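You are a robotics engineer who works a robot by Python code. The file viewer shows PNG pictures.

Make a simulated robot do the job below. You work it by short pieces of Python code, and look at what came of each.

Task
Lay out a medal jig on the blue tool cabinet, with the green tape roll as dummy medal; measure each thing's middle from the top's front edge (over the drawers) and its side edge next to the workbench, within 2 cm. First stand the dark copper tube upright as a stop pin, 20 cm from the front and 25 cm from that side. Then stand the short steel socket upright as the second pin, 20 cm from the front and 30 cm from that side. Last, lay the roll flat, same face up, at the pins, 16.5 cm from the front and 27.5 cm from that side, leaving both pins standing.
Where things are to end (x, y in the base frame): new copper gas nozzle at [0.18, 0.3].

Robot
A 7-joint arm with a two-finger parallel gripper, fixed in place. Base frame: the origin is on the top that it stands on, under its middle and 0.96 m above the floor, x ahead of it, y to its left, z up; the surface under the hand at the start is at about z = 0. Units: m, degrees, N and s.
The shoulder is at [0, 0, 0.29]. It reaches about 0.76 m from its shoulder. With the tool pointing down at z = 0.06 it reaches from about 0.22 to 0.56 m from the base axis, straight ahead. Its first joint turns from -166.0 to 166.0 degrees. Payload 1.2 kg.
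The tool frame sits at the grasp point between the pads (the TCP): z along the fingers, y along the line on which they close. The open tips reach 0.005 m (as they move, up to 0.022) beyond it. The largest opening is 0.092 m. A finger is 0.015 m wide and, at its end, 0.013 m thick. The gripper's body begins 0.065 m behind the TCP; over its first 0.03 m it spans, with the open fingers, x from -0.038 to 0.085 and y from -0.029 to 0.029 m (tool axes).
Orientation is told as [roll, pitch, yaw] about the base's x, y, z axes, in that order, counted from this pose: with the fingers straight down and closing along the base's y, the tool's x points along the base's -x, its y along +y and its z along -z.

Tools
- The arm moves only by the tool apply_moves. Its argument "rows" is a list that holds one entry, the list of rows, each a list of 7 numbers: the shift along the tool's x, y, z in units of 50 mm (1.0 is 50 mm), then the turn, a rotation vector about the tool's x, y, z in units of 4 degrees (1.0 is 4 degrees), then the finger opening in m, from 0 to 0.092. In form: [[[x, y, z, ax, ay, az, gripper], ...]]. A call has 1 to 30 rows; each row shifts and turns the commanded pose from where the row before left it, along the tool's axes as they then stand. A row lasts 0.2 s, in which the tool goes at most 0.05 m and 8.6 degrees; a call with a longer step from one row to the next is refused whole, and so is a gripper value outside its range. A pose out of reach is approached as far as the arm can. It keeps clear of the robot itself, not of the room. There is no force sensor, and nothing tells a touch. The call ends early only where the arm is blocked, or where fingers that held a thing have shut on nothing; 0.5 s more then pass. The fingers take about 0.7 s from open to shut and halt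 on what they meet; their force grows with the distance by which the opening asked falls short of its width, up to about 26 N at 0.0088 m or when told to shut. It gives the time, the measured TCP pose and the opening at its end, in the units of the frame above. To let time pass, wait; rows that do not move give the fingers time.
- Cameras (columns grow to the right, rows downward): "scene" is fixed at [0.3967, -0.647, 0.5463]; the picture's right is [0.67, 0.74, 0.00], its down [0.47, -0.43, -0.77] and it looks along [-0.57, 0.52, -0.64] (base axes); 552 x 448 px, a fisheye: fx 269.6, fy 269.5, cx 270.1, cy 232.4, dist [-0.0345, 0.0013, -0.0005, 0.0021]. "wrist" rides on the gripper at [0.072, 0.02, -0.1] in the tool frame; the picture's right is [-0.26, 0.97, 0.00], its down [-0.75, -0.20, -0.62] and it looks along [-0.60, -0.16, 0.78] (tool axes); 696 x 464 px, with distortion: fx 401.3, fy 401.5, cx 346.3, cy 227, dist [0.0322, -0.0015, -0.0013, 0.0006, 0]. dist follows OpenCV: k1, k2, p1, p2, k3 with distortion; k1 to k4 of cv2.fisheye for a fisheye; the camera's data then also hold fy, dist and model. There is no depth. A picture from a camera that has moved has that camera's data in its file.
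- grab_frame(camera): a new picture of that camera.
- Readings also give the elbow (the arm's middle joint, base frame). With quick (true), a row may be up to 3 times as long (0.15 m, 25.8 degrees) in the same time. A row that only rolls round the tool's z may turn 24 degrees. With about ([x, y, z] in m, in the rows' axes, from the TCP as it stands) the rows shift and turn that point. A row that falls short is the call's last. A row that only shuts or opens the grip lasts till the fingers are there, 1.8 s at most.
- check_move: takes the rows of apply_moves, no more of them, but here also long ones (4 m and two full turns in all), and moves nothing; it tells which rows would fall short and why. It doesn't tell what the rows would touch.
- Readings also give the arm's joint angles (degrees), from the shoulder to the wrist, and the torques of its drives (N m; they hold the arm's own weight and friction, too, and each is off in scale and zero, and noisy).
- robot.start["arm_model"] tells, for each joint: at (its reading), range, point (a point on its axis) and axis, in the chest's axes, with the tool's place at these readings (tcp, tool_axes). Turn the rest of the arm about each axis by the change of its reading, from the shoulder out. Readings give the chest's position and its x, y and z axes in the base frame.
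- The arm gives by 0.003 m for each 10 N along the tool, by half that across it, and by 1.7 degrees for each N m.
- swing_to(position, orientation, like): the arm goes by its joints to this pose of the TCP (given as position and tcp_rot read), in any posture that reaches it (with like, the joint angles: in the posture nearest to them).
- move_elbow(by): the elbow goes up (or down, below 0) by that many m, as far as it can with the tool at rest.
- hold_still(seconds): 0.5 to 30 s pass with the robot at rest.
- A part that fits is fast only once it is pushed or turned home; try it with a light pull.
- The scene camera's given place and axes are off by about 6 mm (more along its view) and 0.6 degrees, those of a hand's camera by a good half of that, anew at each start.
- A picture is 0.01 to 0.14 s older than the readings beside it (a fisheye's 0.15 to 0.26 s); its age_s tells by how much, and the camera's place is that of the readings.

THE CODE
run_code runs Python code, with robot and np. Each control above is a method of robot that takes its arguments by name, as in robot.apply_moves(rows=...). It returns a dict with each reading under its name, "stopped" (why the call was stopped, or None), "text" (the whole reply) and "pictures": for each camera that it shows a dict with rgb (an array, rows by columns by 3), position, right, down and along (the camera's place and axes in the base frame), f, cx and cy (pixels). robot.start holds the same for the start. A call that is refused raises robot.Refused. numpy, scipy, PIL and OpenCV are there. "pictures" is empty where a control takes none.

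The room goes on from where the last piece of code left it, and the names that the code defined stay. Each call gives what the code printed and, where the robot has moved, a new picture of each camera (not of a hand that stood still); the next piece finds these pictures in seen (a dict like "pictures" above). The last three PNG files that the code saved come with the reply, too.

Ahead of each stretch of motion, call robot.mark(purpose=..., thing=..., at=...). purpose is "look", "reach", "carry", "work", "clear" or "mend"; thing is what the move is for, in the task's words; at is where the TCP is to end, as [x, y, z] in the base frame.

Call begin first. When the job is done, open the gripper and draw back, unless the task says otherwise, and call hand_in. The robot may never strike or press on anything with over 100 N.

Request:
begin()

```text
The code runs in /workdir/runs/start0.
time: 0.0
position: [0.1881, 0.3454, 0.2927]
tcp_rot: [-0.1, 0.0, -0.1]
opening: 0.092
joint angles: [-61.9, 20.4, -1.0, 89.2, -1.0, 70.4, 62.0]
joint torques: [-0.34, -7.46, -0.39, -3.84, -0.03, -0.06, 0.05]
elbow: [0.0598, 0.1123, 0.5503]
chest position: [0.0012, 0.0009, 0.2898]
chest axes: [[1.0, 0.0, 0.0], [0.0, 1.0, 0.0], [0.0, 0.0, 1.0]]
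at 0 s; pictures: scene, wrist
```

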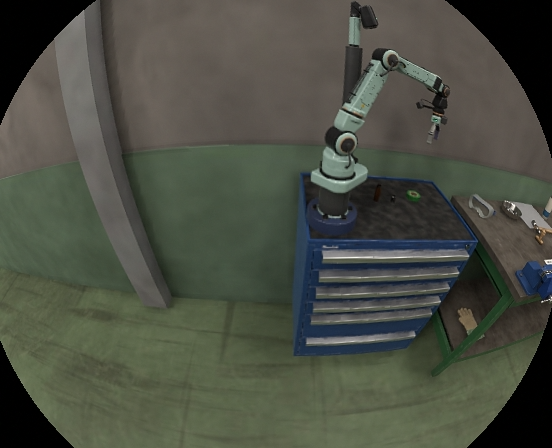

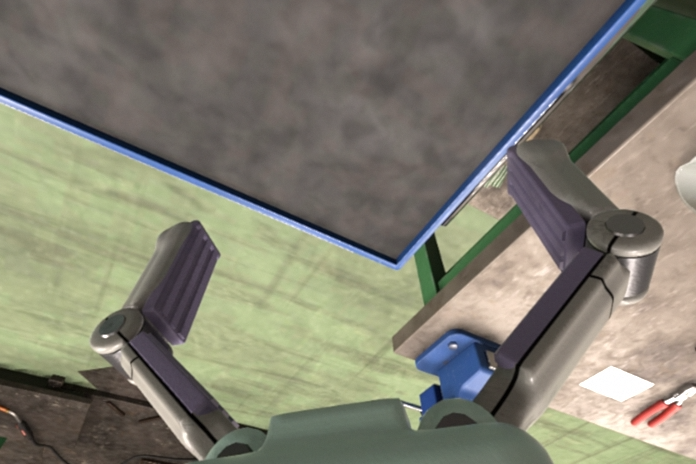

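```python
import cv2
from PIL import Image
S=robot.start
print(S.keys())
for k,p in S['pictures'].items():
    print(k,{a:b for a,b in p.items() if a!='rgb'})
print(S['arm_model'])
im=S['pictures']['scene']['rgb']
Image.fromarray(im[150:270,290:490]).resize((1400,840),Image.BICUBIC).save('a.png')
Image.fromarray(im[170:215,365:430]).resize((1300,900),Image.BICUBIC).save('b.png')
```

```text
dict_keys(['stopped', 'text', 'time', 'position', 'tcp_rot', 'opening', 'joint angles', 'joint torques', 'elbow', 'chest position', 'chest axes', 'pictures', 'arm_model'])
scene {'position': array([ 0.3967, -0.647 ,  0.5463]), 'right': array([0.6703, 0.7421, 0.    ]), 'down': array([ 0.4717, -0.4261, -0.772 ]), 'along': array([-0.5729,  0.5174, -0.6357]), 'f': 269.6, 'cx': 270.1, 'cy': 232.4, 'fy': 269.5, 'dist': array([-0.0345,  0.0013, -0.0005,  0.0021]), 'model': 'fisheye', 'age_s': 0.191}
wrist {'position': array([0.1161, 0.3636, 0.3937]), 'right': array([ 2.636e-01,  9.647e-01, -4.000e-04]), 'down': array([ 0.7521, -0.2053,  0.6262]), 'along': array([ 0.604 , -0.1654, -0.7796]), 'f': 401.3, 'cx': 346.3, 'cy': 227.0, 'fy': 401.5, 'dist': array([ 0.0322, -0.0015, -0.0013,  0.0006,  0.    ]), 'model': 'radial', 'age_s': 0.022}
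{'at': [-61.93, 20.41, -0.99, 89.22, -1.03, 70.38, 61.97], 'range': [[-164.0, 164.0], [-84.0, 118.0], [-147.0, 147.0], [2.0, 147.0], [-84.0, 84.0], [-115.0, 115.0], [-172.0, 172.0]], 'point': [[0.0, 0.0, -0.1], [0.0, 0.0, 0.0], [0.0143, 0.0268, 0.0816], [0.0613, 0.1138, 0.2614], [0.1651, 0.3004, 0.2171], [0.189, 0.3453, 0.199], [0.189, 0.3453, 0.129]], 'axis': [[0.0, 0.0, -1.0], [-0.8823, 0.4706, 0.0], [0.1641, 0.3077, 0.9372], [-0.8746, 0.4849, -0.006], [-0.1578, -0.2964, -0.9419], [-0.8827, 0.47, 0.0], [0.0, 0.0, -1.0]], 'slides': [False, False, False, False, False, False, False], 'tcp': [0.189, 0.3453, 0.003], 'tool_axes': [[-1.0, 0.0, 0.0], [0.0, 1.0, 0.0], [0.0, 0.0, -1.0]]}
at 0 s; pictures: a.png, b.png
```

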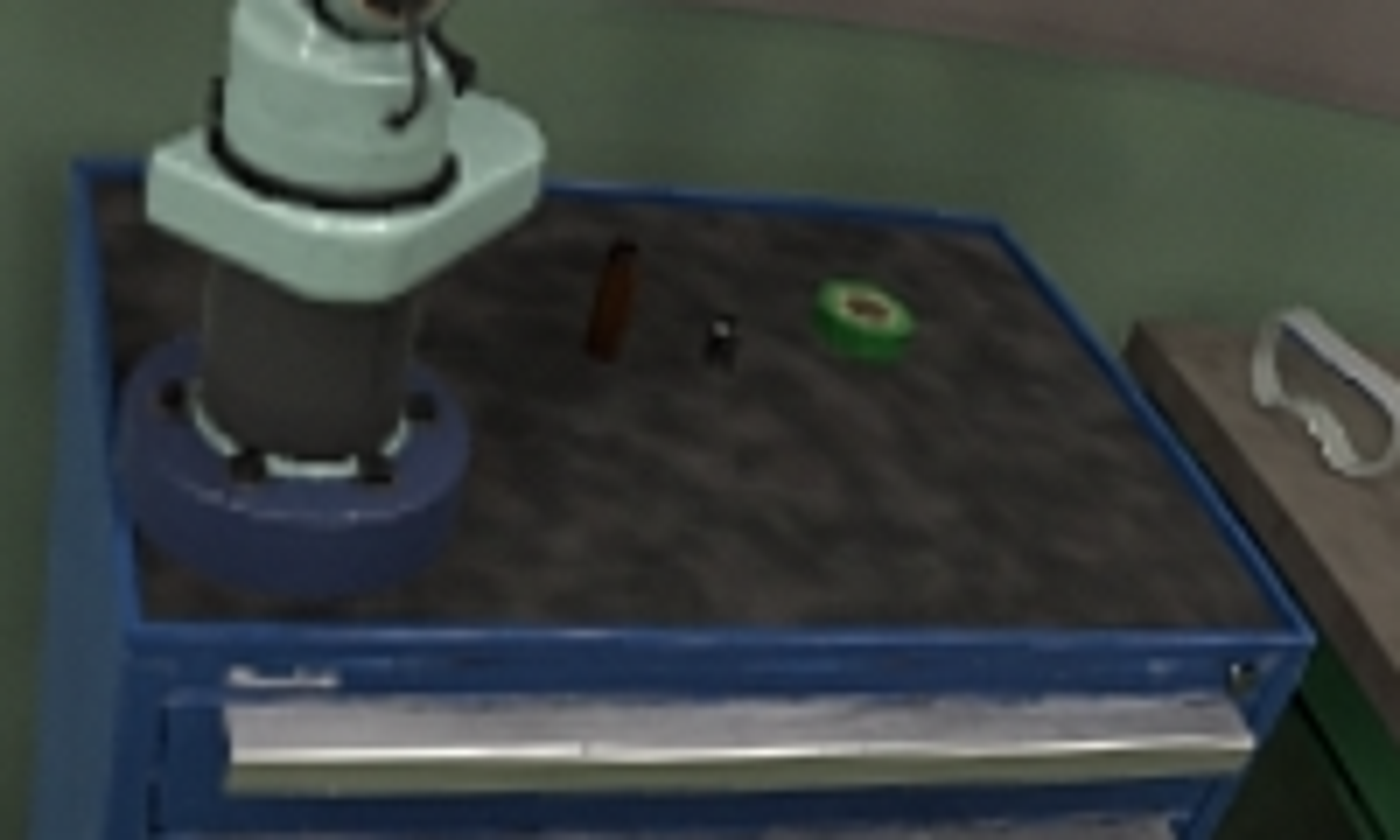

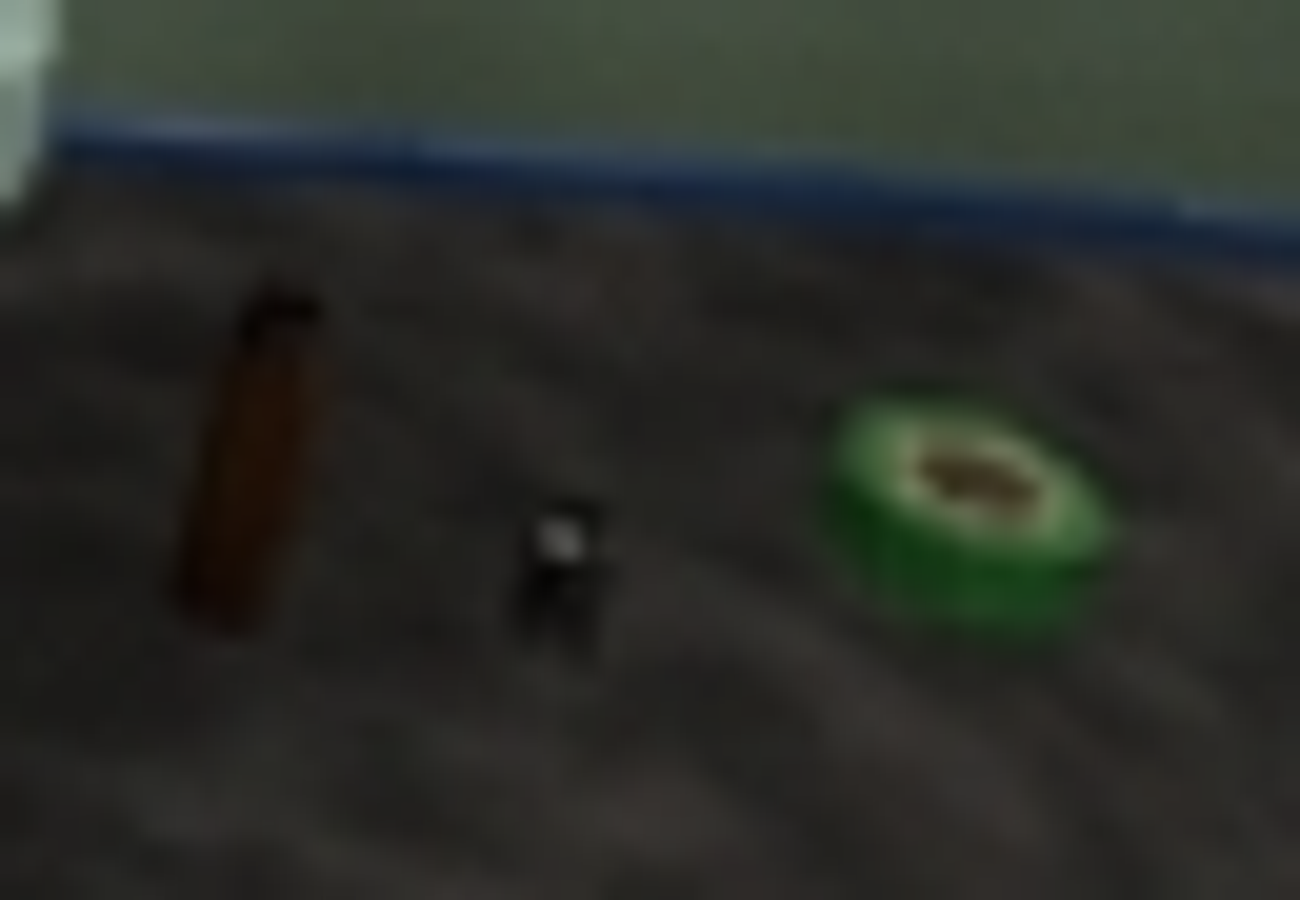

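```python
from scipy.spatial.transform import Rotation as Rot
def K(p): return np.array([[p['f'],0,p['cx']],[0,p['fy'],p['cy']],[0,0,1]])
def ray(p,uv):
    uv=np.array(uv,float).reshape(-1,1,2)
    if p['model']=='fisheye': n=cv2.fisheye.undistortPoints(uv,K(p),np.array(p['dist']))
    else: n=cv2.undistortPoints(uv,K(p),np.array(p['dist']))
    n=n.reshape(-1,2)
    d=n[:,:1]*p['right']+n[:,1:]*p['down']+p['along']
    return d/np.linalg.norm(d,axis=1,keepdims=True)
def hit(p,uv,z=0):
    d=ray(p,uv);t=(z-p['position'][2])/d[:,2]
    return p['position']+d*t[:,None]
def proj(p,X):
    X=np.array(X,float).reshape(-1,3)-p['position']
    C=X@np.array([p['right'],p['down'],p['along']]).T
    if p['model']=='fisheye': u,_=cv2.fisheye.projectPoints(C.reshape(-1,1,3),np.zeros(3),np.zeros(3),K(p),np.array(p['dist']))
    else: u,_=cv2.projectPoints(C.reshape(-1,1,3),np.zeros(3),np.zeros(3),K(p),np.array(p['dist']))
    return u.reshape(-1,2)
np.set_printoptions(precision=4,suppress=True)
sc=S['pictures']['scene'];w0=S['pictures']['wrist']
def A(x,y): return [290+(x+.5)/7-.5,150+(y+.5)/7-.5]
def B(x,y): return [365+(x+.5)/20-.5,170+(y+.5)/20-.5]
for z in (0,0.01):
    print('corners',hit(sc,[A(125,637),A(1312,637),A(1000,220),A(75,160)],z))
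    print('wrist',hit(w0,[[398,268],[0,101],[652,0]],z))
print('tube',hit(sc,[B(222,605)]),'socket',hit(sc,[B(553,630)]),'roll',hit(sc,[B(955,565)]))
for z in (0.05,0.06,0.07,0.08): print(z,hit(sc,[B(280,310)],z))
for z in (0.02,0.025,0.03): print(z,hit(sc,[B(565,525)],z))
for z in (0.015,0.02,0.025): print(z,hit(sc,[B(975,480),B(835,440),B(1113,530)],z))
fr=[robot.grab_frame(camera='scene')['pictures']['scene']['rgb'].astype(float) for i in range(10)]
av=np.mean(fr,0)
g=(np.clip(av/140,0,1)**.7*255).astype(np.uint8)
Image.fromarray(g[170:215,365:430]).resize((1300,900),Image.BICUBIC).save('b.png')
Image.fromarray(g[0:250,290:490]).resize((1000,1250),Image.BICUBIC).save('a.png')
```

```text
corners [[ 0.0114 -0.1433  0.    ]
 [ 0.49    0.3702  0.    ]
 [ 0.1569  0.7019  0.    ]
 [-0.3202  0.184   0.    ]]
wrist [[ 0.5092  0.3294  0.    ]
 [ 0.1779 -0.0079  0.    ]
 [ 0.2515  0.5953  0.    ]]
corners [[ 0.0184 -0.1525  0.01  ]
 [ 0.4883  0.3516  0.01  ]
 [ 0.1613  0.6772  0.01  ]
 [-0.3071  0.1687  0.01  ]]
wrist [[0.4992 0.3303 0.01  ]
 [0.1763 0.0016 0.01  ]
 [0.2481 0.5894 0.01  ]]
tube [[0.036  0.2523 0.    ]] socket [[0.0899 0.3054 0.    ]] roll [[0.1431 0.4157 0.    ]]
0.05 [[0.0198 0.2857 0.05  ]]
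0.06 [[0.0274 0.2669 0.06  ]]
0.07 [[0.035  0.2481 0.07  ]]
0.08 [[0.0425 0.2293 0.08  ]]
0.02 [[0.0839 0.3122 0.02  ]]
0.025 [[0.0869 0.3031 0.025 ]]
0.03 [[0.0898 0.2939 0.03  ]]
0.015 [[0.1387 0.4283 0.015 ]
 [0.1078 0.4143 0.015 ]
 [0.1711 0.4379 0.015 ]]
0.02 [[0.1411 0.4182 0.02  ]
 [0.1105 0.4043 0.02  ]
 [0.1732 0.4277 0.02  ]]
0.025 [[0.1435 0.4081 0.025 ]
 [0.1133 0.3943 0.025 ]
 [0.1753 0.4175 0.025 ]]
at 0 s; pictures: b.png, a.png
```

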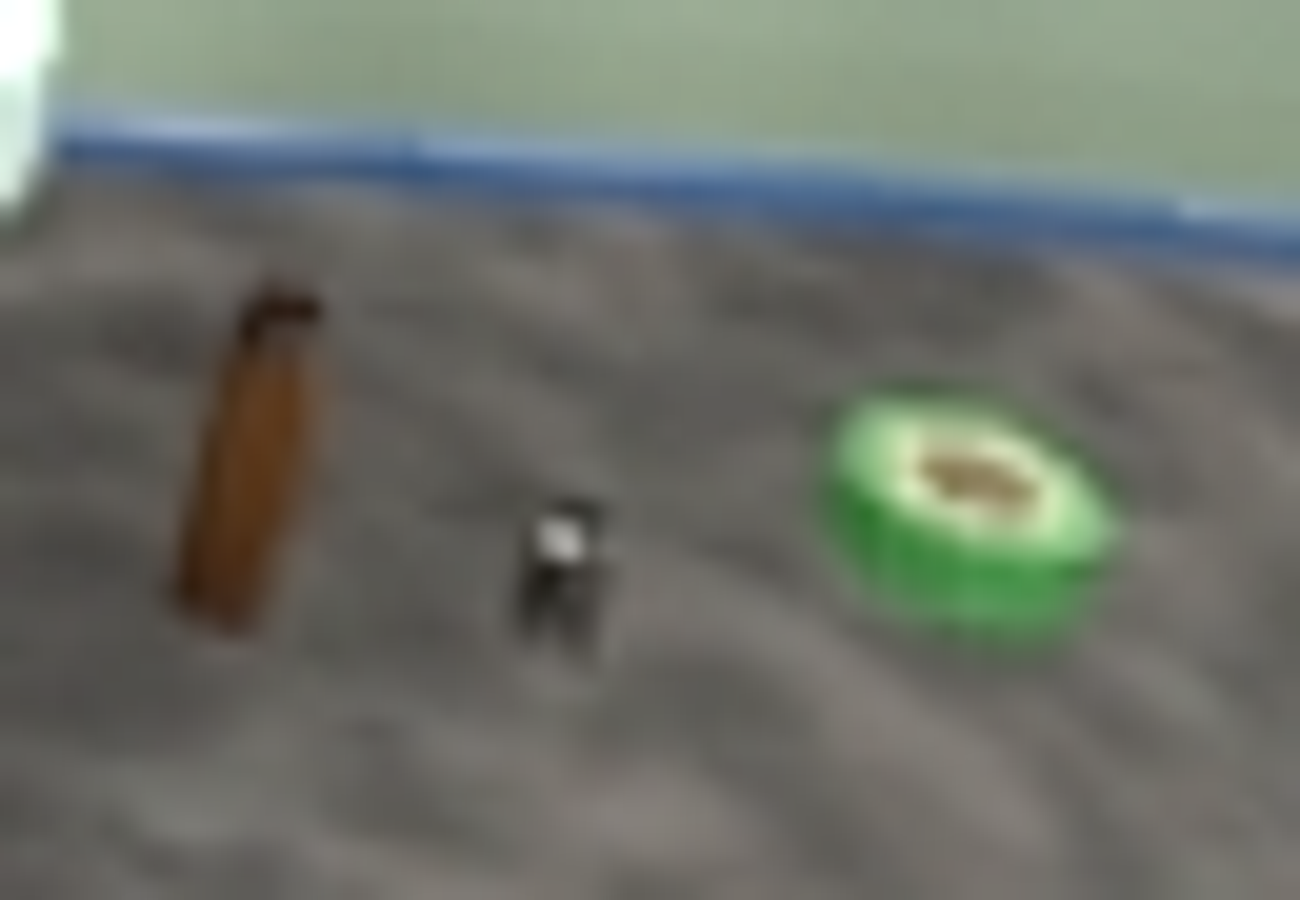

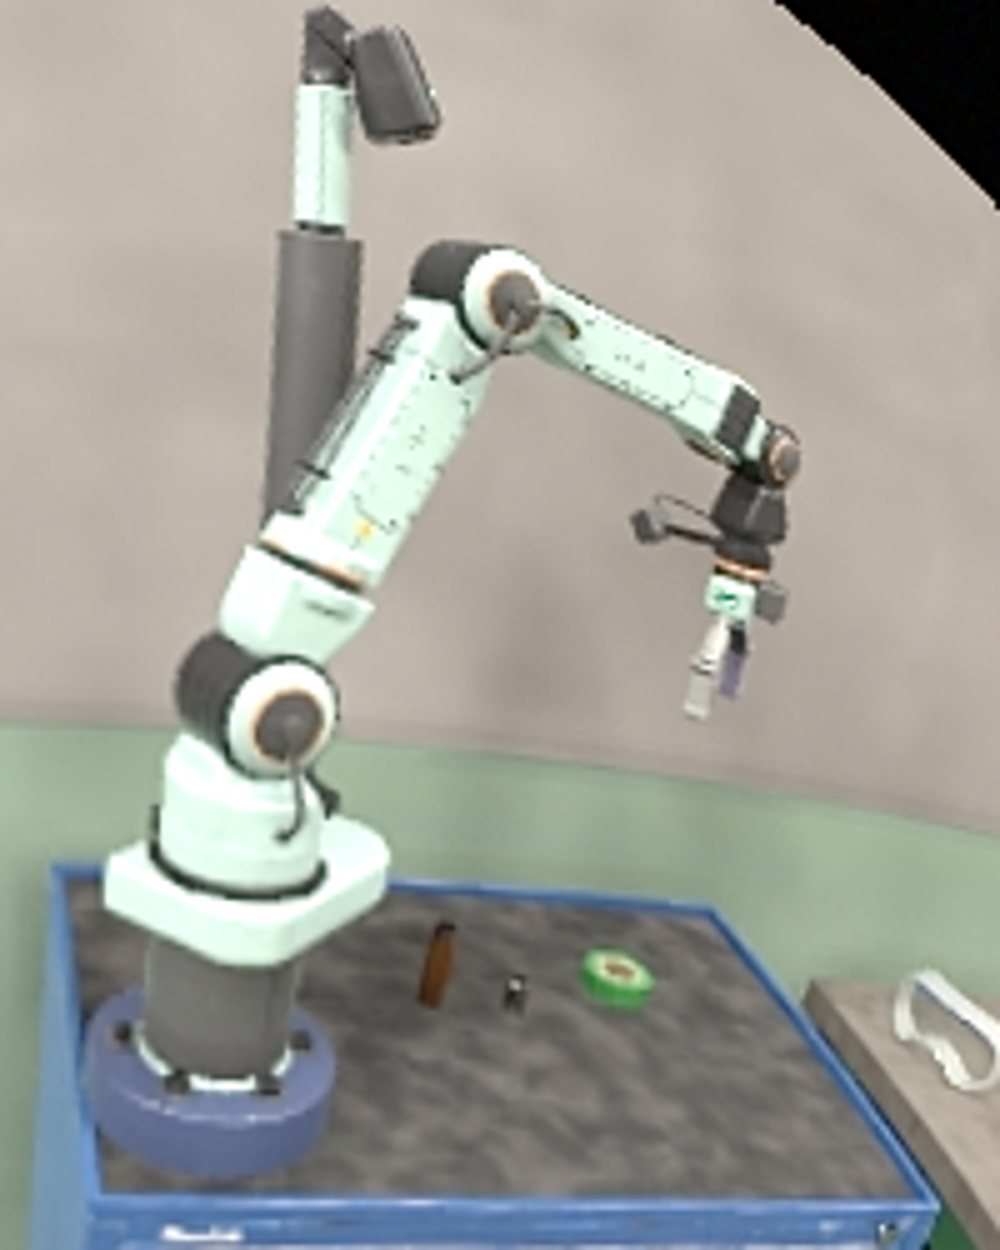

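```python
R0=np.diag([-1.,1,-1])
def RT(rpy): return Rot.from_euler('xyz',rpy,degrees=True).as_matrix()@R0
cur={'p':np.array(S['position'],float),'R':RT(S['tcp_rot']),'g':0.092}
def plan(wps,rpy=None,g=None,speed=0.2,rnd=0.03,turn=(0,1),nmin=3):
    P=[cur['p']]+[np.array(w,float) for w in wps]
    pts=[P[0]]
    for i in range(1,len(P)-1):
        a,b,c=P[i-1],P[i],P[i+1]
        la,lc=np.linalg.norm(a-b),np.linalg.norm(c-b)
        a2=b+(a-b)/la*min(rnd,la/2);c2=b+(c-b)/lc*min(rnd,lc/2)
        for t in np.linspace(0,1,12): pts.append((1-t)**2*a2+2*t*(1-t)*b+t*t*c2)
    pts.append(P[-1]);pts=np.array(pts)
    s=np.r_[0,np.cumsum(np.linalg.norm(np.diff(pts,axis=0),axis=1))]
    R1=cur['R'] if rpy is None else RT(rpy)
    rv=Rot.from_matrix(cur['R'].T@R1).as_rotvec()
    n=int(max(nmin,np.ceil(s[-1]*1.57/(speed*.2)),np.ceil(np.degrees(np.linalg.norm(rv))*1.57/8.3)))
    n=min(n,30)
    g1=cur['g'] if g is None else g
    rows=[];p=cur['p'];R=cur['R']
    for k in range(1,n+1):
        f=.5-.5*np.cos(np.pi*k/n)
        q=np.array([np.interp(f*s[-1],s,pts[:,j]) for j in range(3)])
        ft=np.clip((k/n-turn[0])/(turn[1]-turn[0]),0,1)
        if turn==(0,1): ft=f
        Rn=cur['R']@Rot.from_rotvec(rv*ft).as_matrix()
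        rows.append([*(R.T@(q-p)/.05),*(np.degrees(Rot.from_matrix(R.T@Rn).as_rotvec())/4),g1])
        p,R=q,Rn
    return [[float(x) for x in r] for r in rows],{'p':p,'R':R,'g':g1}
def run(pl):
    global last
    rows,end=pl
    last=robot.apply_moves(rows=[rows]);print(last['text'])
    cur.update(end);print('cmd',cur['p'],'stopped',last['stopped'])
    return last
def go(*a,**k): return run(plan(*a,**k))
def grip(g): return run(([[0,0,0,0,0,0,g]],{'g':g}))
pl=plan([[0.033,0.247,0.135]],[0,0,45],0.06,speed=.22)
c=robot.check_move(rows=[pl[0]+[[0,0,1.6,0,0,0,.06]]]);print(c['text'])
```

```text
every row is in reach
at 0 s; pictures: scene, wrist
```

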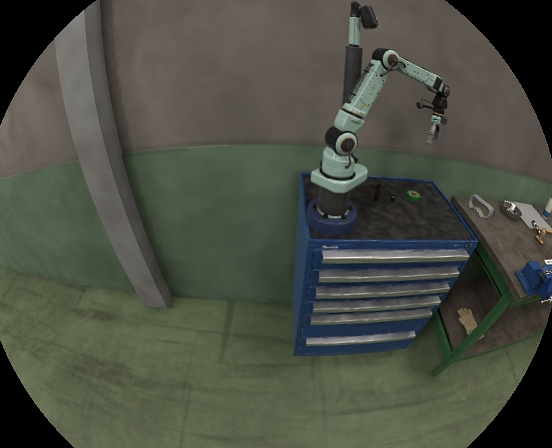

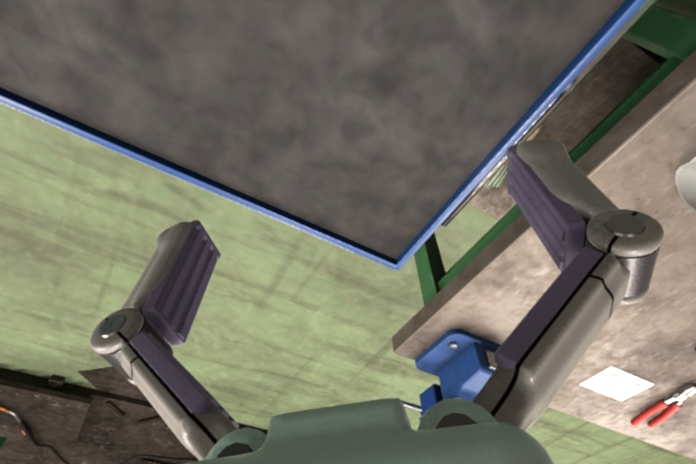

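```python
robot.mark(purpose='reach',thing='dark copper tube',at=[0.033,0.247,0.135])
r1=run(pl)
```

```text
time: 2.4
position: [0.0344, 0.2459, 0.135]
tcp_rot: [-0.2, -0.3, 45.0]
opening: 0.0599
joint angles: [-72.4, 15.5, 11.6, 139.3, 3.7, 25.4, 36.9]
joint torques: [-0.67, -4.65, 0.26, -2.29, 0.09, -0.14, 0.06]
elbow: [0.0255, 0.1001, 0.5642]
joints allow a turn about the tool's z of: [130.0, -180.0]
chest position: [0.0012, 0.0009, 0.2898]
chest axes: [[1.0, 0.0, 0.0], [0.0, 1.0, 0.0], [0.0, 0.0, 1.0]]
cmd [0.033 0.247 0.135] stopped None
at 2 s; pictures: scene, wrist
```

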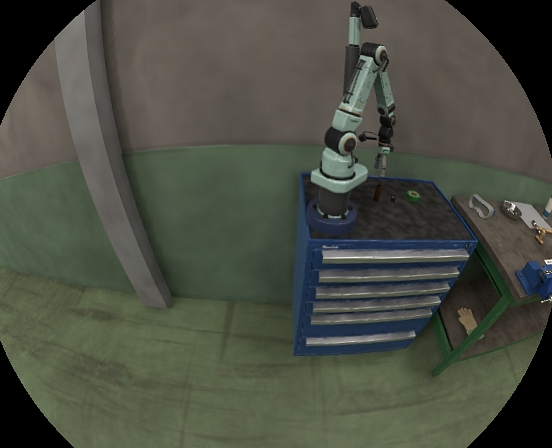

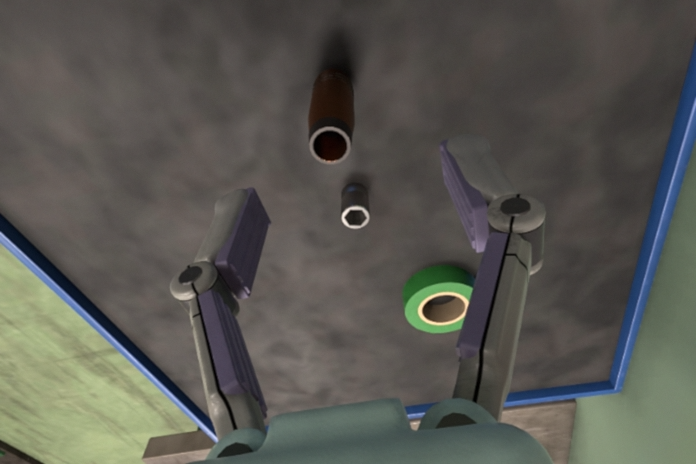

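```python
w1=seen['wrist']
def crop(p,x0,y0,x1,y1,k,name,circ=(),gam=.65):
    im=((p['rgb'][y0:y1,x0:x1]/255.)**gam*255).astype(np.uint8)
    im=cv2.resize(im,None,fx=k,fy=k,interpolation=cv2.INTER_CUBIC)
    t=np.linspace(0,2*np.pi,60)
    for (x,y,z,r) in circ:
        u=proj(p,np.c_[x+r*np.cos(t),y+r*np.sin(t),z+0*t])
        u=((u-[x0,y0]+.5)*k-.5).round().astype(np.int32)
        cv2.polylines(im,[u],True,(255,255,0),1)
    Image.fromarray(im).save(name)
    return lambda pts:(np.array(pts,float)+.5)/k-.5+[x0,y0]
fa=crop(w1,280,50,400,240,6,'a.png');fb=crop(w1,390,250,500,345,8,'b.png')
```

```text
at 2 s; pictures: a.png, b.png
```

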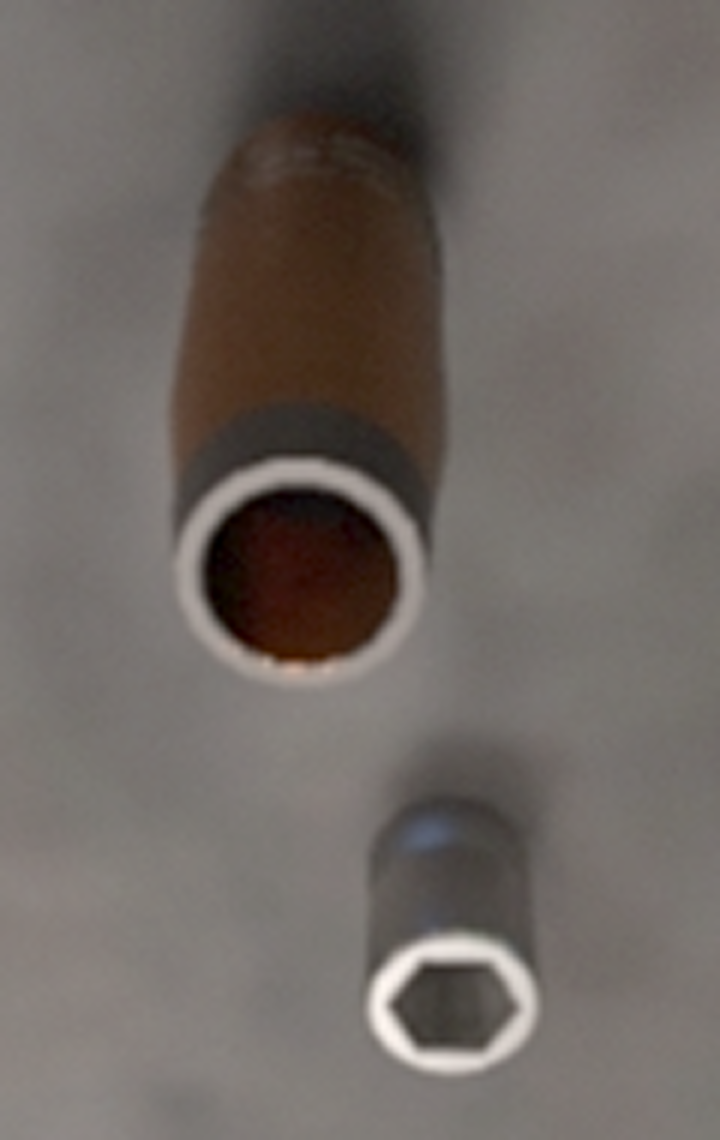

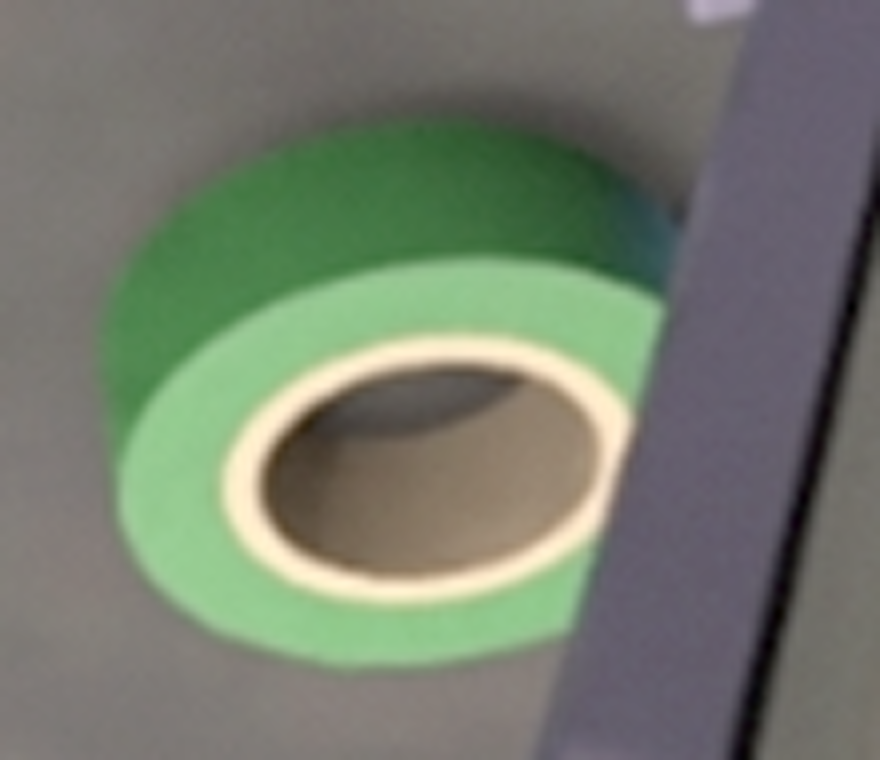

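```python
from scipy.optimize import least_squares
def circfit(P):
    A_=np.c_[2*P[:,:2],np.ones(len(P))];s=np.linalg.lstsq(A_,(P[:,:2]**2).sum(1),rcond=None)[0]
    return np.array([s[0],s[1],np.sqrt(s[2]+s[0]**2+s[1]**2)])
tt=fa([[175,572],[428,572],[302,458],[302,686]])
print('tube base',hit(w1,fa([[322,112],[235,160],[412,160]])))
for z in (.06,.065,.07,.075,.08):
    c=circfit(hit(w1,tt,z));print(z,c,np.linalg.norm(hit(w1,fa([[322,112],[235,160],[412,160]]))[:,:2]-c[:2],axis=1))
st=fa([[366,1005],[540,1002],[455,933],[452,1074]])
for z in (.02,.025,.028,.03):
    c=circfit(hit(w1,st,z));print(z,c,np.linalg.norm(hit(w1,fa([[450,795],[378,840],[520,835]]))[:,:2]-c[:2],axis=1))
rt=fb([[118,495],[200,350],[480,256],[660,297],[380,668],[200,620],[560,635]])
for z in (.015,.019,.022):
    c=circfit(hit(w1,rt,z));print(z,c,np.linalg.norm(hit(w1,fb([[430,118],[200,198],[105,320],[600,165]]))[:,:2]-c[:2],axis=1))
for z in (0,.01,.015):print(z,hit(w1,[[622,391],[510,405],[0,243],[200,428]],z),hit(w0,[[398,268],[0,103],[652,0]],z))
fc=crop(w1,560,330,660,420,8,'a.png');fd=crop(w0,350,220,450,290,8,'b.png');fe=crop(w1,0,200,100,300,8,'c.png')
```

```text
tube base [[0.0363 0.239  0.    ]
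 [0.0444 0.2339 0.    ]
 [0.0359 0.2486 0.    ]]
0.06 [0.0511 0.2471 0.0101] [0.0168 0.0148 0.0152]
0.065 [0.0487 0.246  0.0098] [0.0142 0.0128 0.013 ]
0.07 [0.0463 0.2449 0.0095] [0.0116 0.0112 0.011 ]
0.075 [0.0439 0.2438 0.0092] [0.009  0.0099 0.0093]
0.08 [0.0416 0.2427 0.0089] [0.0064 0.0092 0.0081]
0.02 [0.1085 0.296  0.0099] [0.015  0.0123 0.0124]
0.025 [0.1052 0.2939 0.0097] [0.0112 0.0098 0.0099]
0.028 [0.1033 0.2927 0.0095] [0.0089 0.0088 0.0088]
0.03 [0.102  0.2919 0.0094] [0.0073 0.0084 0.0084]
0.015 [0.1583 0.412  0.0329] [0.0375 0.036  0.0341 0.0343]
0.019 [0.1548 0.4083 0.0323] [0.0326 0.0316 0.0319 0.0308]
0.022 [0.1522 0.4055 0.0319] [0.0289 0.0284 0.0308 0.0285]
0 [[0.1828 0.6786 0.    ]
 [0.268  0.5985 0.    ]
 [0.2791 0.0821 0.    ]
 [0.5045 0.3059 0.    ]] [[ 0.5092  0.3294  0.    ]
 [ 0.1796 -0.0095 -0.    ]
 [ 0.2515  0.5953  0.    ]]
0.01 [[0.1736 0.6585 0.01  ]
 [0.2552 0.5818 0.01  ]
 [0.2659 0.0876 0.01  ]
 [0.4816 0.3018 0.01  ]] [[0.4992 0.3303 0.01  ]
 [0.1779 0.     0.01  ]
 [0.2481 0.5894 0.01  ]]
0.015 [[0.169  0.6485 0.015 ]
 [0.2488 0.5735 0.015 ]
 [0.2592 0.0903 0.015 ]
 [0.4702 0.2997 0.015 ]] [[0.4943 0.3307 0.015 ]
 [0.1771 0.0047 0.015 ]
 [0.2464 0.5865 0.015 ]]
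at 2 s; pictures: a.png, b.png, c.png
```

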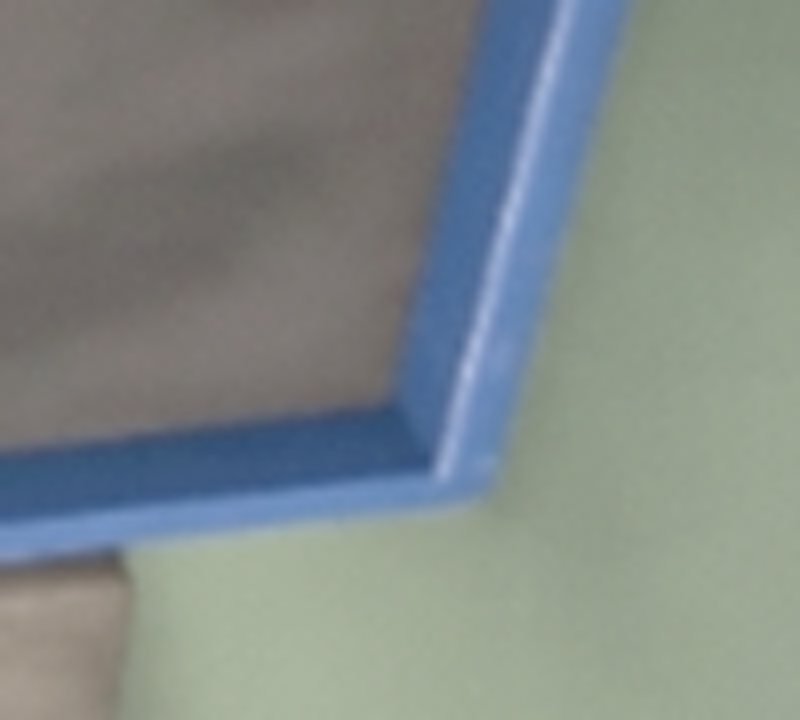

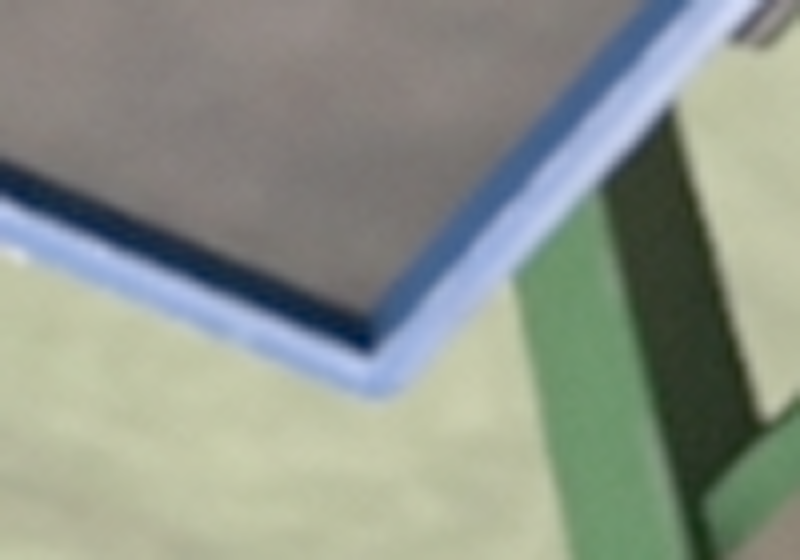

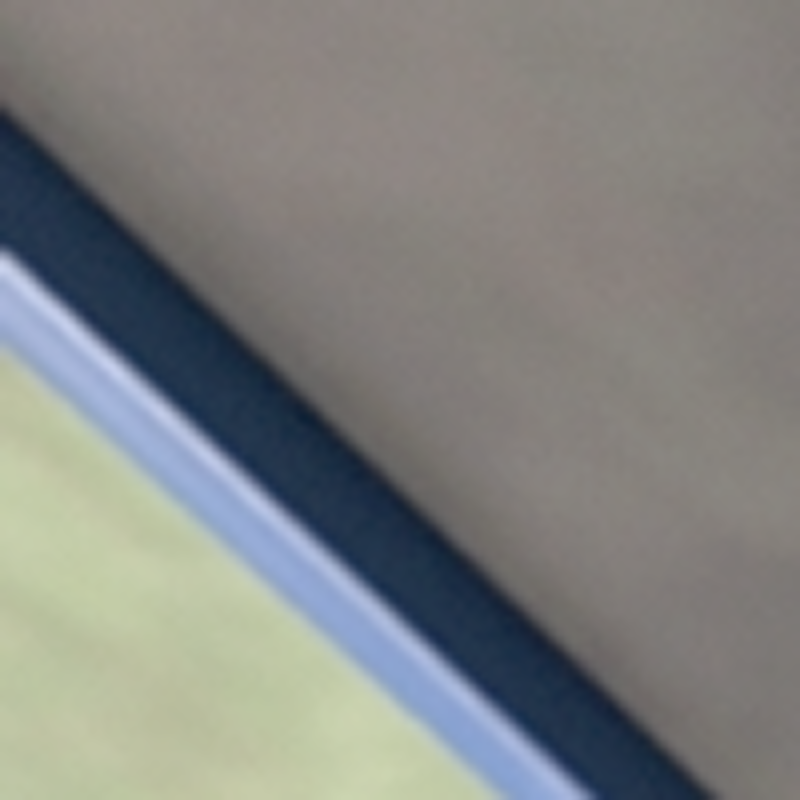

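```python
def sync():
    cur['p']=np.array(last['position'],float);cur['R']=RT(last['tcp_rot'])
robot.mark(purpose='reach',thing='dark copper tube',at=[0.045,0.245,0.045])
r=go([[0.045,0.245,0.11],[0.045,0.245,0.045]],speed=.15)
```

```text
time: 3.7
position: [0.047, 0.2451, 0.0454]
tcp_rot: [-0.2, -0.3, 45.0]
opening: 0.0599
joint angles: [-71.7, 36.3, 9.8, 138.9, 6.1, 5.0, 34.1]
joint torques: [-0.21, -5.99, -0.18, -1.14, 0.0, -0.12, 0.01]
elbow: [0.0555, 0.1872, 0.5065]
joints allow a turn about the tool's z of: [130.0, -200.0]
chest position: [0.0012, 0.0009, 0.2898]
chest axes: [[1.0, 0.0, 0.0], [0.0, 1.0, 0.0], [0.0, 0.0, 1.0]]
cmd [0.045 0.245 0.045] stopped None
at 4 s; pictures: scene, wrist
```

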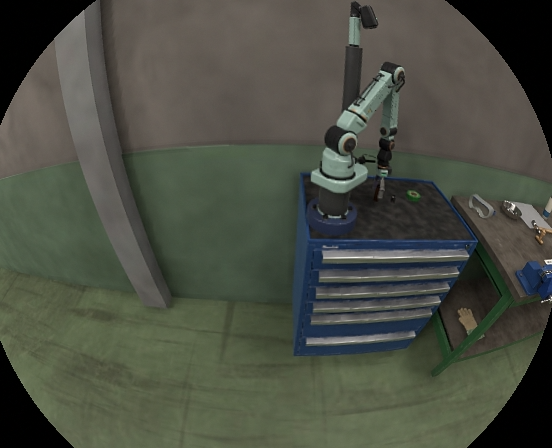

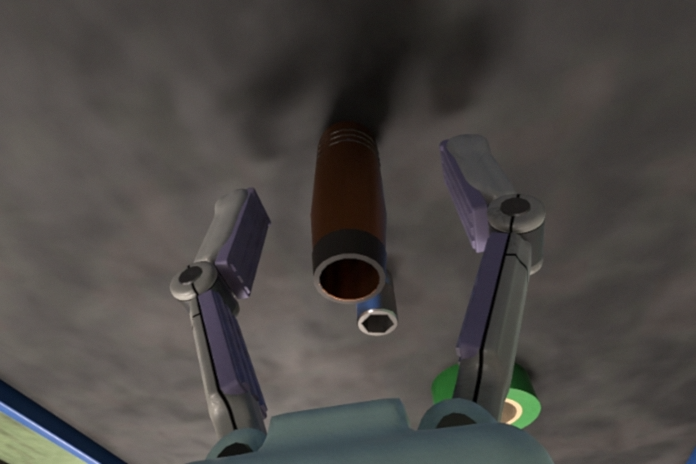

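```python
w2=seen['wrist']
def tri(*obs):
    A_=np.zeros((3,3));b=np.zeros(3);L=[]
    for p,uv in obs:
        d=ray(p,uv)[0];M=np.eye(3)-np.outer(d,d);A_+=M;b+=M@p['position'];L.append((M,p['position']))
    X=np.linalg.solve(A_,b);return X,[round(float(np.linalg.norm(M@(X-o))),4) for M,o in L]
print(tri((w1,fa([[302,572]])),(w2,[349.5,278])))
print(tri((w1,fa([[453,1004]])),(w2,[377.5,322])))
print(hit(w2,[[347,120]]))
crop(w2,280,100,420,350,4,'a.png',[(0.0455,0.2445,0,.011),(0.0455,0.2445,.072,.0094),(0.1052,.2939,.025,.0097)])
```

```text
(array([0.0446, 0.2441, 0.0731]), [0.0001, 0.0001])
(array([0.1011, 0.2915, 0.031 ]), [0.0001, 0.0001])
[[0.0363 0.2384 0.    ]]
at 4 s; pictures: a.png
```

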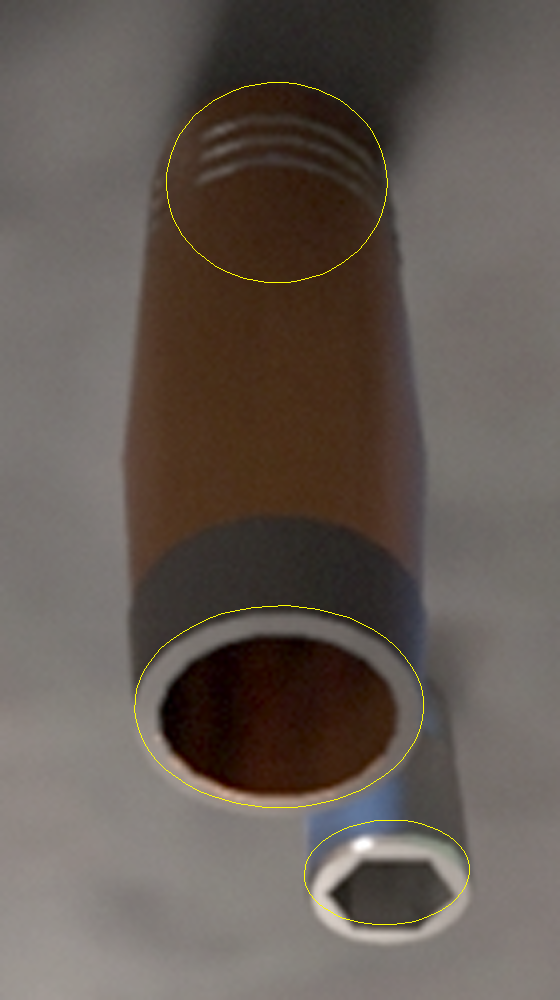

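```python
robot.mark(purpose='reach',thing='dark copper tube',at=[0.045,0.244,0.045])
rows,end=plan([cur['p']+[-.002,-.0008,0]],g=0.04,nmin=1)
rows.append([0,0,0,0,0,0,0.015]);end['g']=.015
r=run((rows,end))
```

```text
time: 4.8
position: [0.044, 0.244, 0.0457]
tcp_rot: [0.2, -0.3, 45.1]
opening: 0.022
joint angles: [-71.7, 36.1, 10.0, 139.6, 5.9, 4.3, 34.3]
joint torques: [-0.12, -6.39, 0.04, -0.63, -0.24, -0.1, 0.0]
elbow: [0.0579, 0.1869, 0.5052]
joints allow a turn about the tool's z of: [130.0, -200.0]
chest position: [0.0012, 0.0009, 0.2898]
chest axes: [[1.0, 0.0, 0.0], [0.0, 1.0, 0.0], [0.0, 0.0, 1.0]]
cmd [0.043  0.2442 0.045 ] stopped None
at 5 s; pictures: scene, wrist
```

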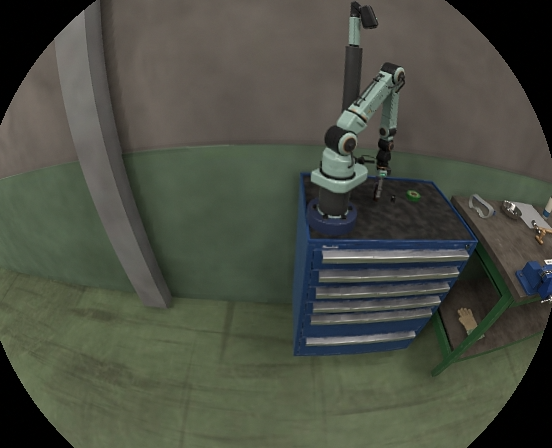

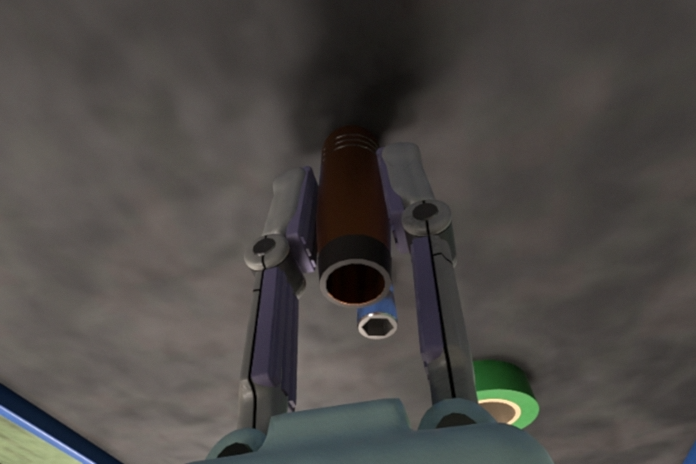

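```python
T=np.array([0.179,0.297])
robot.mark(purpose='carry',thing='dark copper tube',at=[*T,0.045])
p=cur['p'].copy()
rows,end=plan([[p[0],p[1],0.105],[*T,0.105],[*T,0.048]],speed=.17,rnd=.035)
rows+=[[0,0,.03,0,0,0,cur['g']]]*2;end['p']=end['p']-[0,0,.003]
r=run((rows,end))
```

```text
time: 7.3
position: [0.1786, 0.2976, 0.0916]
tcp_rot: [0.5, -0.1, 45.2]
opening: 0.0155
joint angles: [-57.0, 35.1, 2.5, 116.4, 1.1, 28.4, 13.3]
joint torques: [-0.22, -5.65, -0.22, -2.03, 0.12, -0.15, -0.01]
elbow: [0.1046, 0.1596, 0.5113]
joints allow a turn about the tool's z of: [160.0, -190.0]
chest position: [0.0012, 0.0009, 0.2898]
chest axes: [[1.0, 0.0, 0.0], [0.0, 1.0, 0.0], [0.0, 0.0, 1.0]]
stopped in row 10: the held thing left the tool; the commanded pose is now the measured one
cmd [0.179 0.297 0.045] stopped stopped in row 10: the held thing left the tool; the commanded pose is now the measured one
at 7 s; pictures: scene, wrist
```

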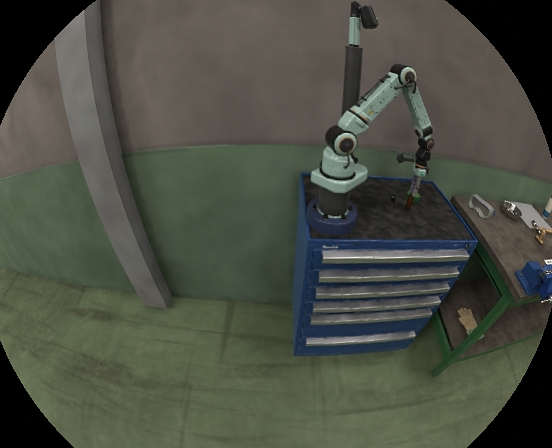

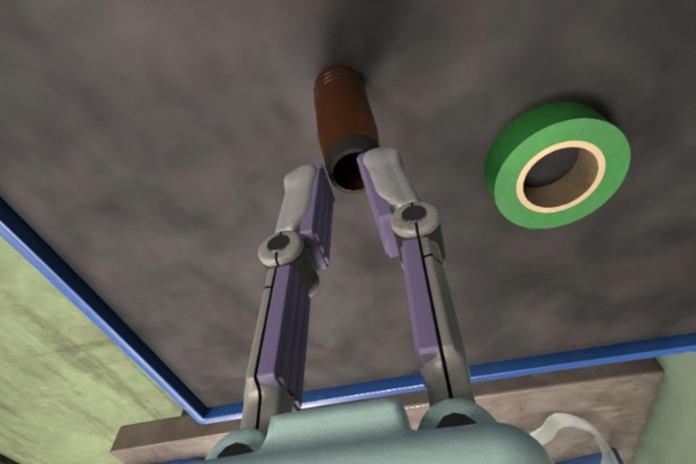

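```python
sync()
w3=robot.grab_frame(camera='wrist')['pictures']['wrist']
print(r['pictures'].keys())
fa=crop(w3,280,40,440,230,6,'a.png')
if 'wrist' in r['pictures']: crop(r['pictures']['wrist'],280,40,440,230,6,'c.png')
def scav(n=8):
    ps=[robot.grab_frame(camera='scene')['pictures']['scene'] for i in range(n)]
    q=dict(ps[0]);q['rgb']=np.mean([p['rgb'] for p in ps],0);return q
s3=scav()
crop(s3,380,165,440,220,16,'b.png',gam=.55)
```

```text
dict_keys([])
at 7 s; pictures: a.png, b.png
```

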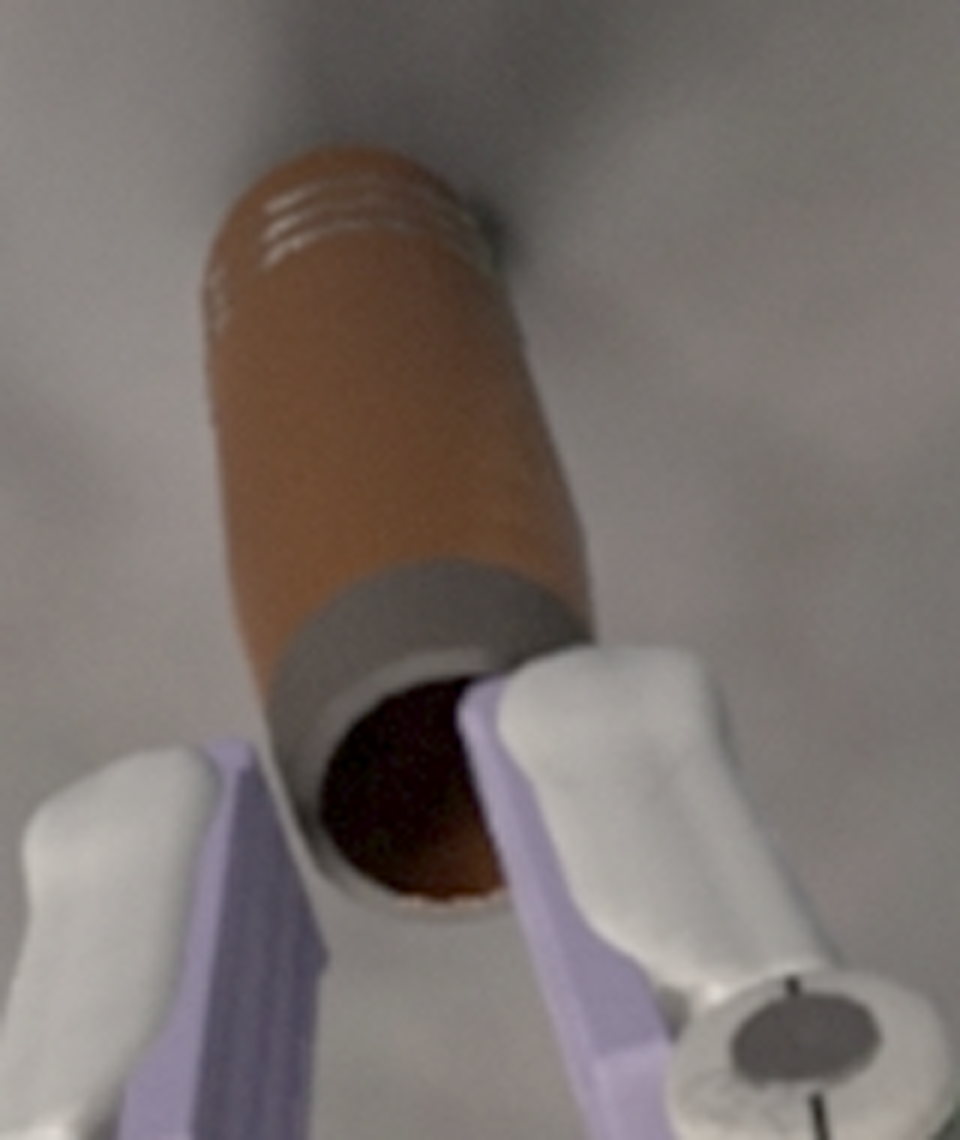

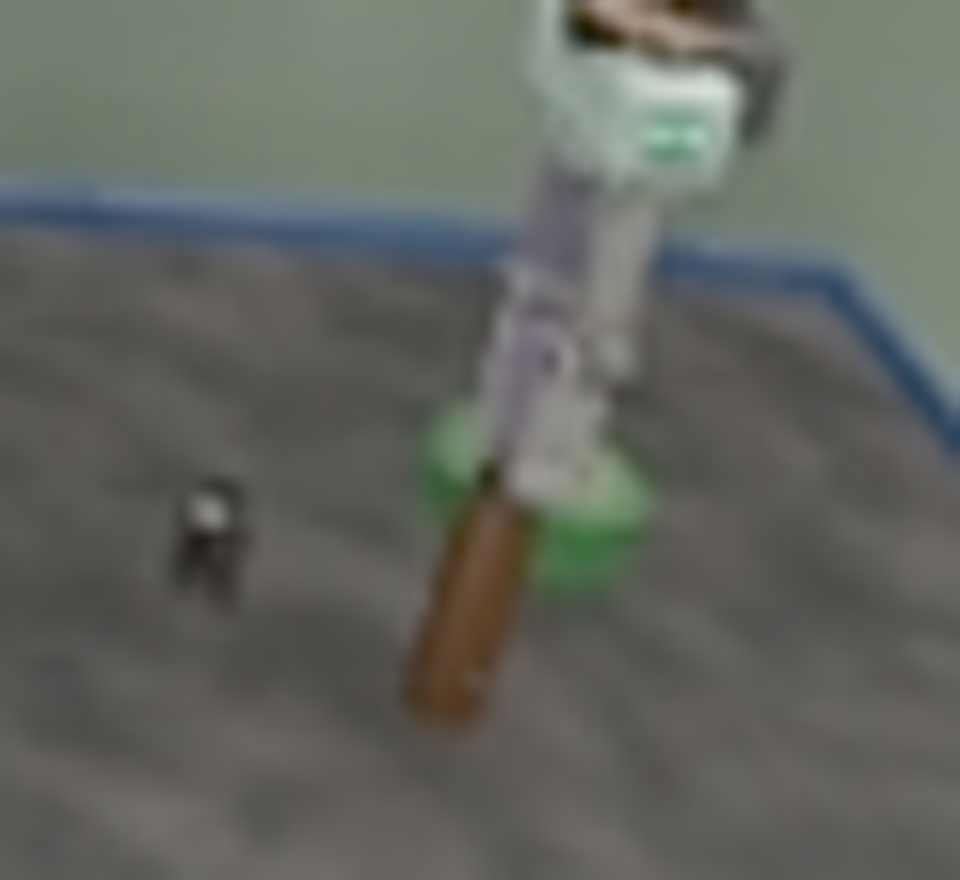

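```python
tcp=np.array(last['position'])
u_=np.array([.703,.711,0]);v_=np.array([-.711,.703,0])
top=fa([[293,810],[335,700],[450,645],[440,922],[340,885]])
for z in (.070,.073,.076):
    c=circfit(hit(w3,top,z));print('top',z,c,(c[:2]-tcp[:2])@u_[:2],(c[:2]-tcp[:2])@v_[:2])
bs=fa([[345,146],[270,175],[215,245],[430,178],[490,250]])
for z in (0,.002):
    c=circfit(hit(w3,bs,z));print('base',z,c,(c[:2]-tcp[:2])@u_[:2],(c[:2]-tcp[:2])@v_[:2])
# finger tip corners
for z in (.070,.073,.076):
    h=hit(w3,fa([[460,700],[250,745],[328,955]]),z)-tcp;print(z,h@u_,h@v_)
crop(seen['wrist'],280,40,440,230,6,'c.png')
print(np.abs(seen['wrist']['rgb'].astype(float)-w3['rgb'])[60:200,310:380].mean())
```

```text
top 0.07 [0.1745 0.2999 0.0093] -0.0011974212010048247 0.004518105441406217
top 0.073 [0.173  0.2989 0.0091] -0.0029505055797557967 0.0048937004101878
top 0.076 [0.1715 0.298  0.0088] -0.004703589958507259 0.005269295378969407
base 0 [0.1747 0.2927 0.0116] -0.006212243764379813 -0.0007179780242785509
base 0.002 [0.1741 0.2923 0.0114] -0.0069038744785134285 -0.0005042338370142442
0.07 [-0.0069 -0.0073  0.008 ] [ 0.0064 -0.006  -0.0058]
0.073 [-0.0085 -0.0089  0.006 ] [ 0.0068 -0.0053 -0.0052]
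0.076 [-0.0101 -0.0105  0.0041] [ 0.0071 -0.0047 -0.0045]
1.5830272108843537
at 7 s; pictures: c.png
```

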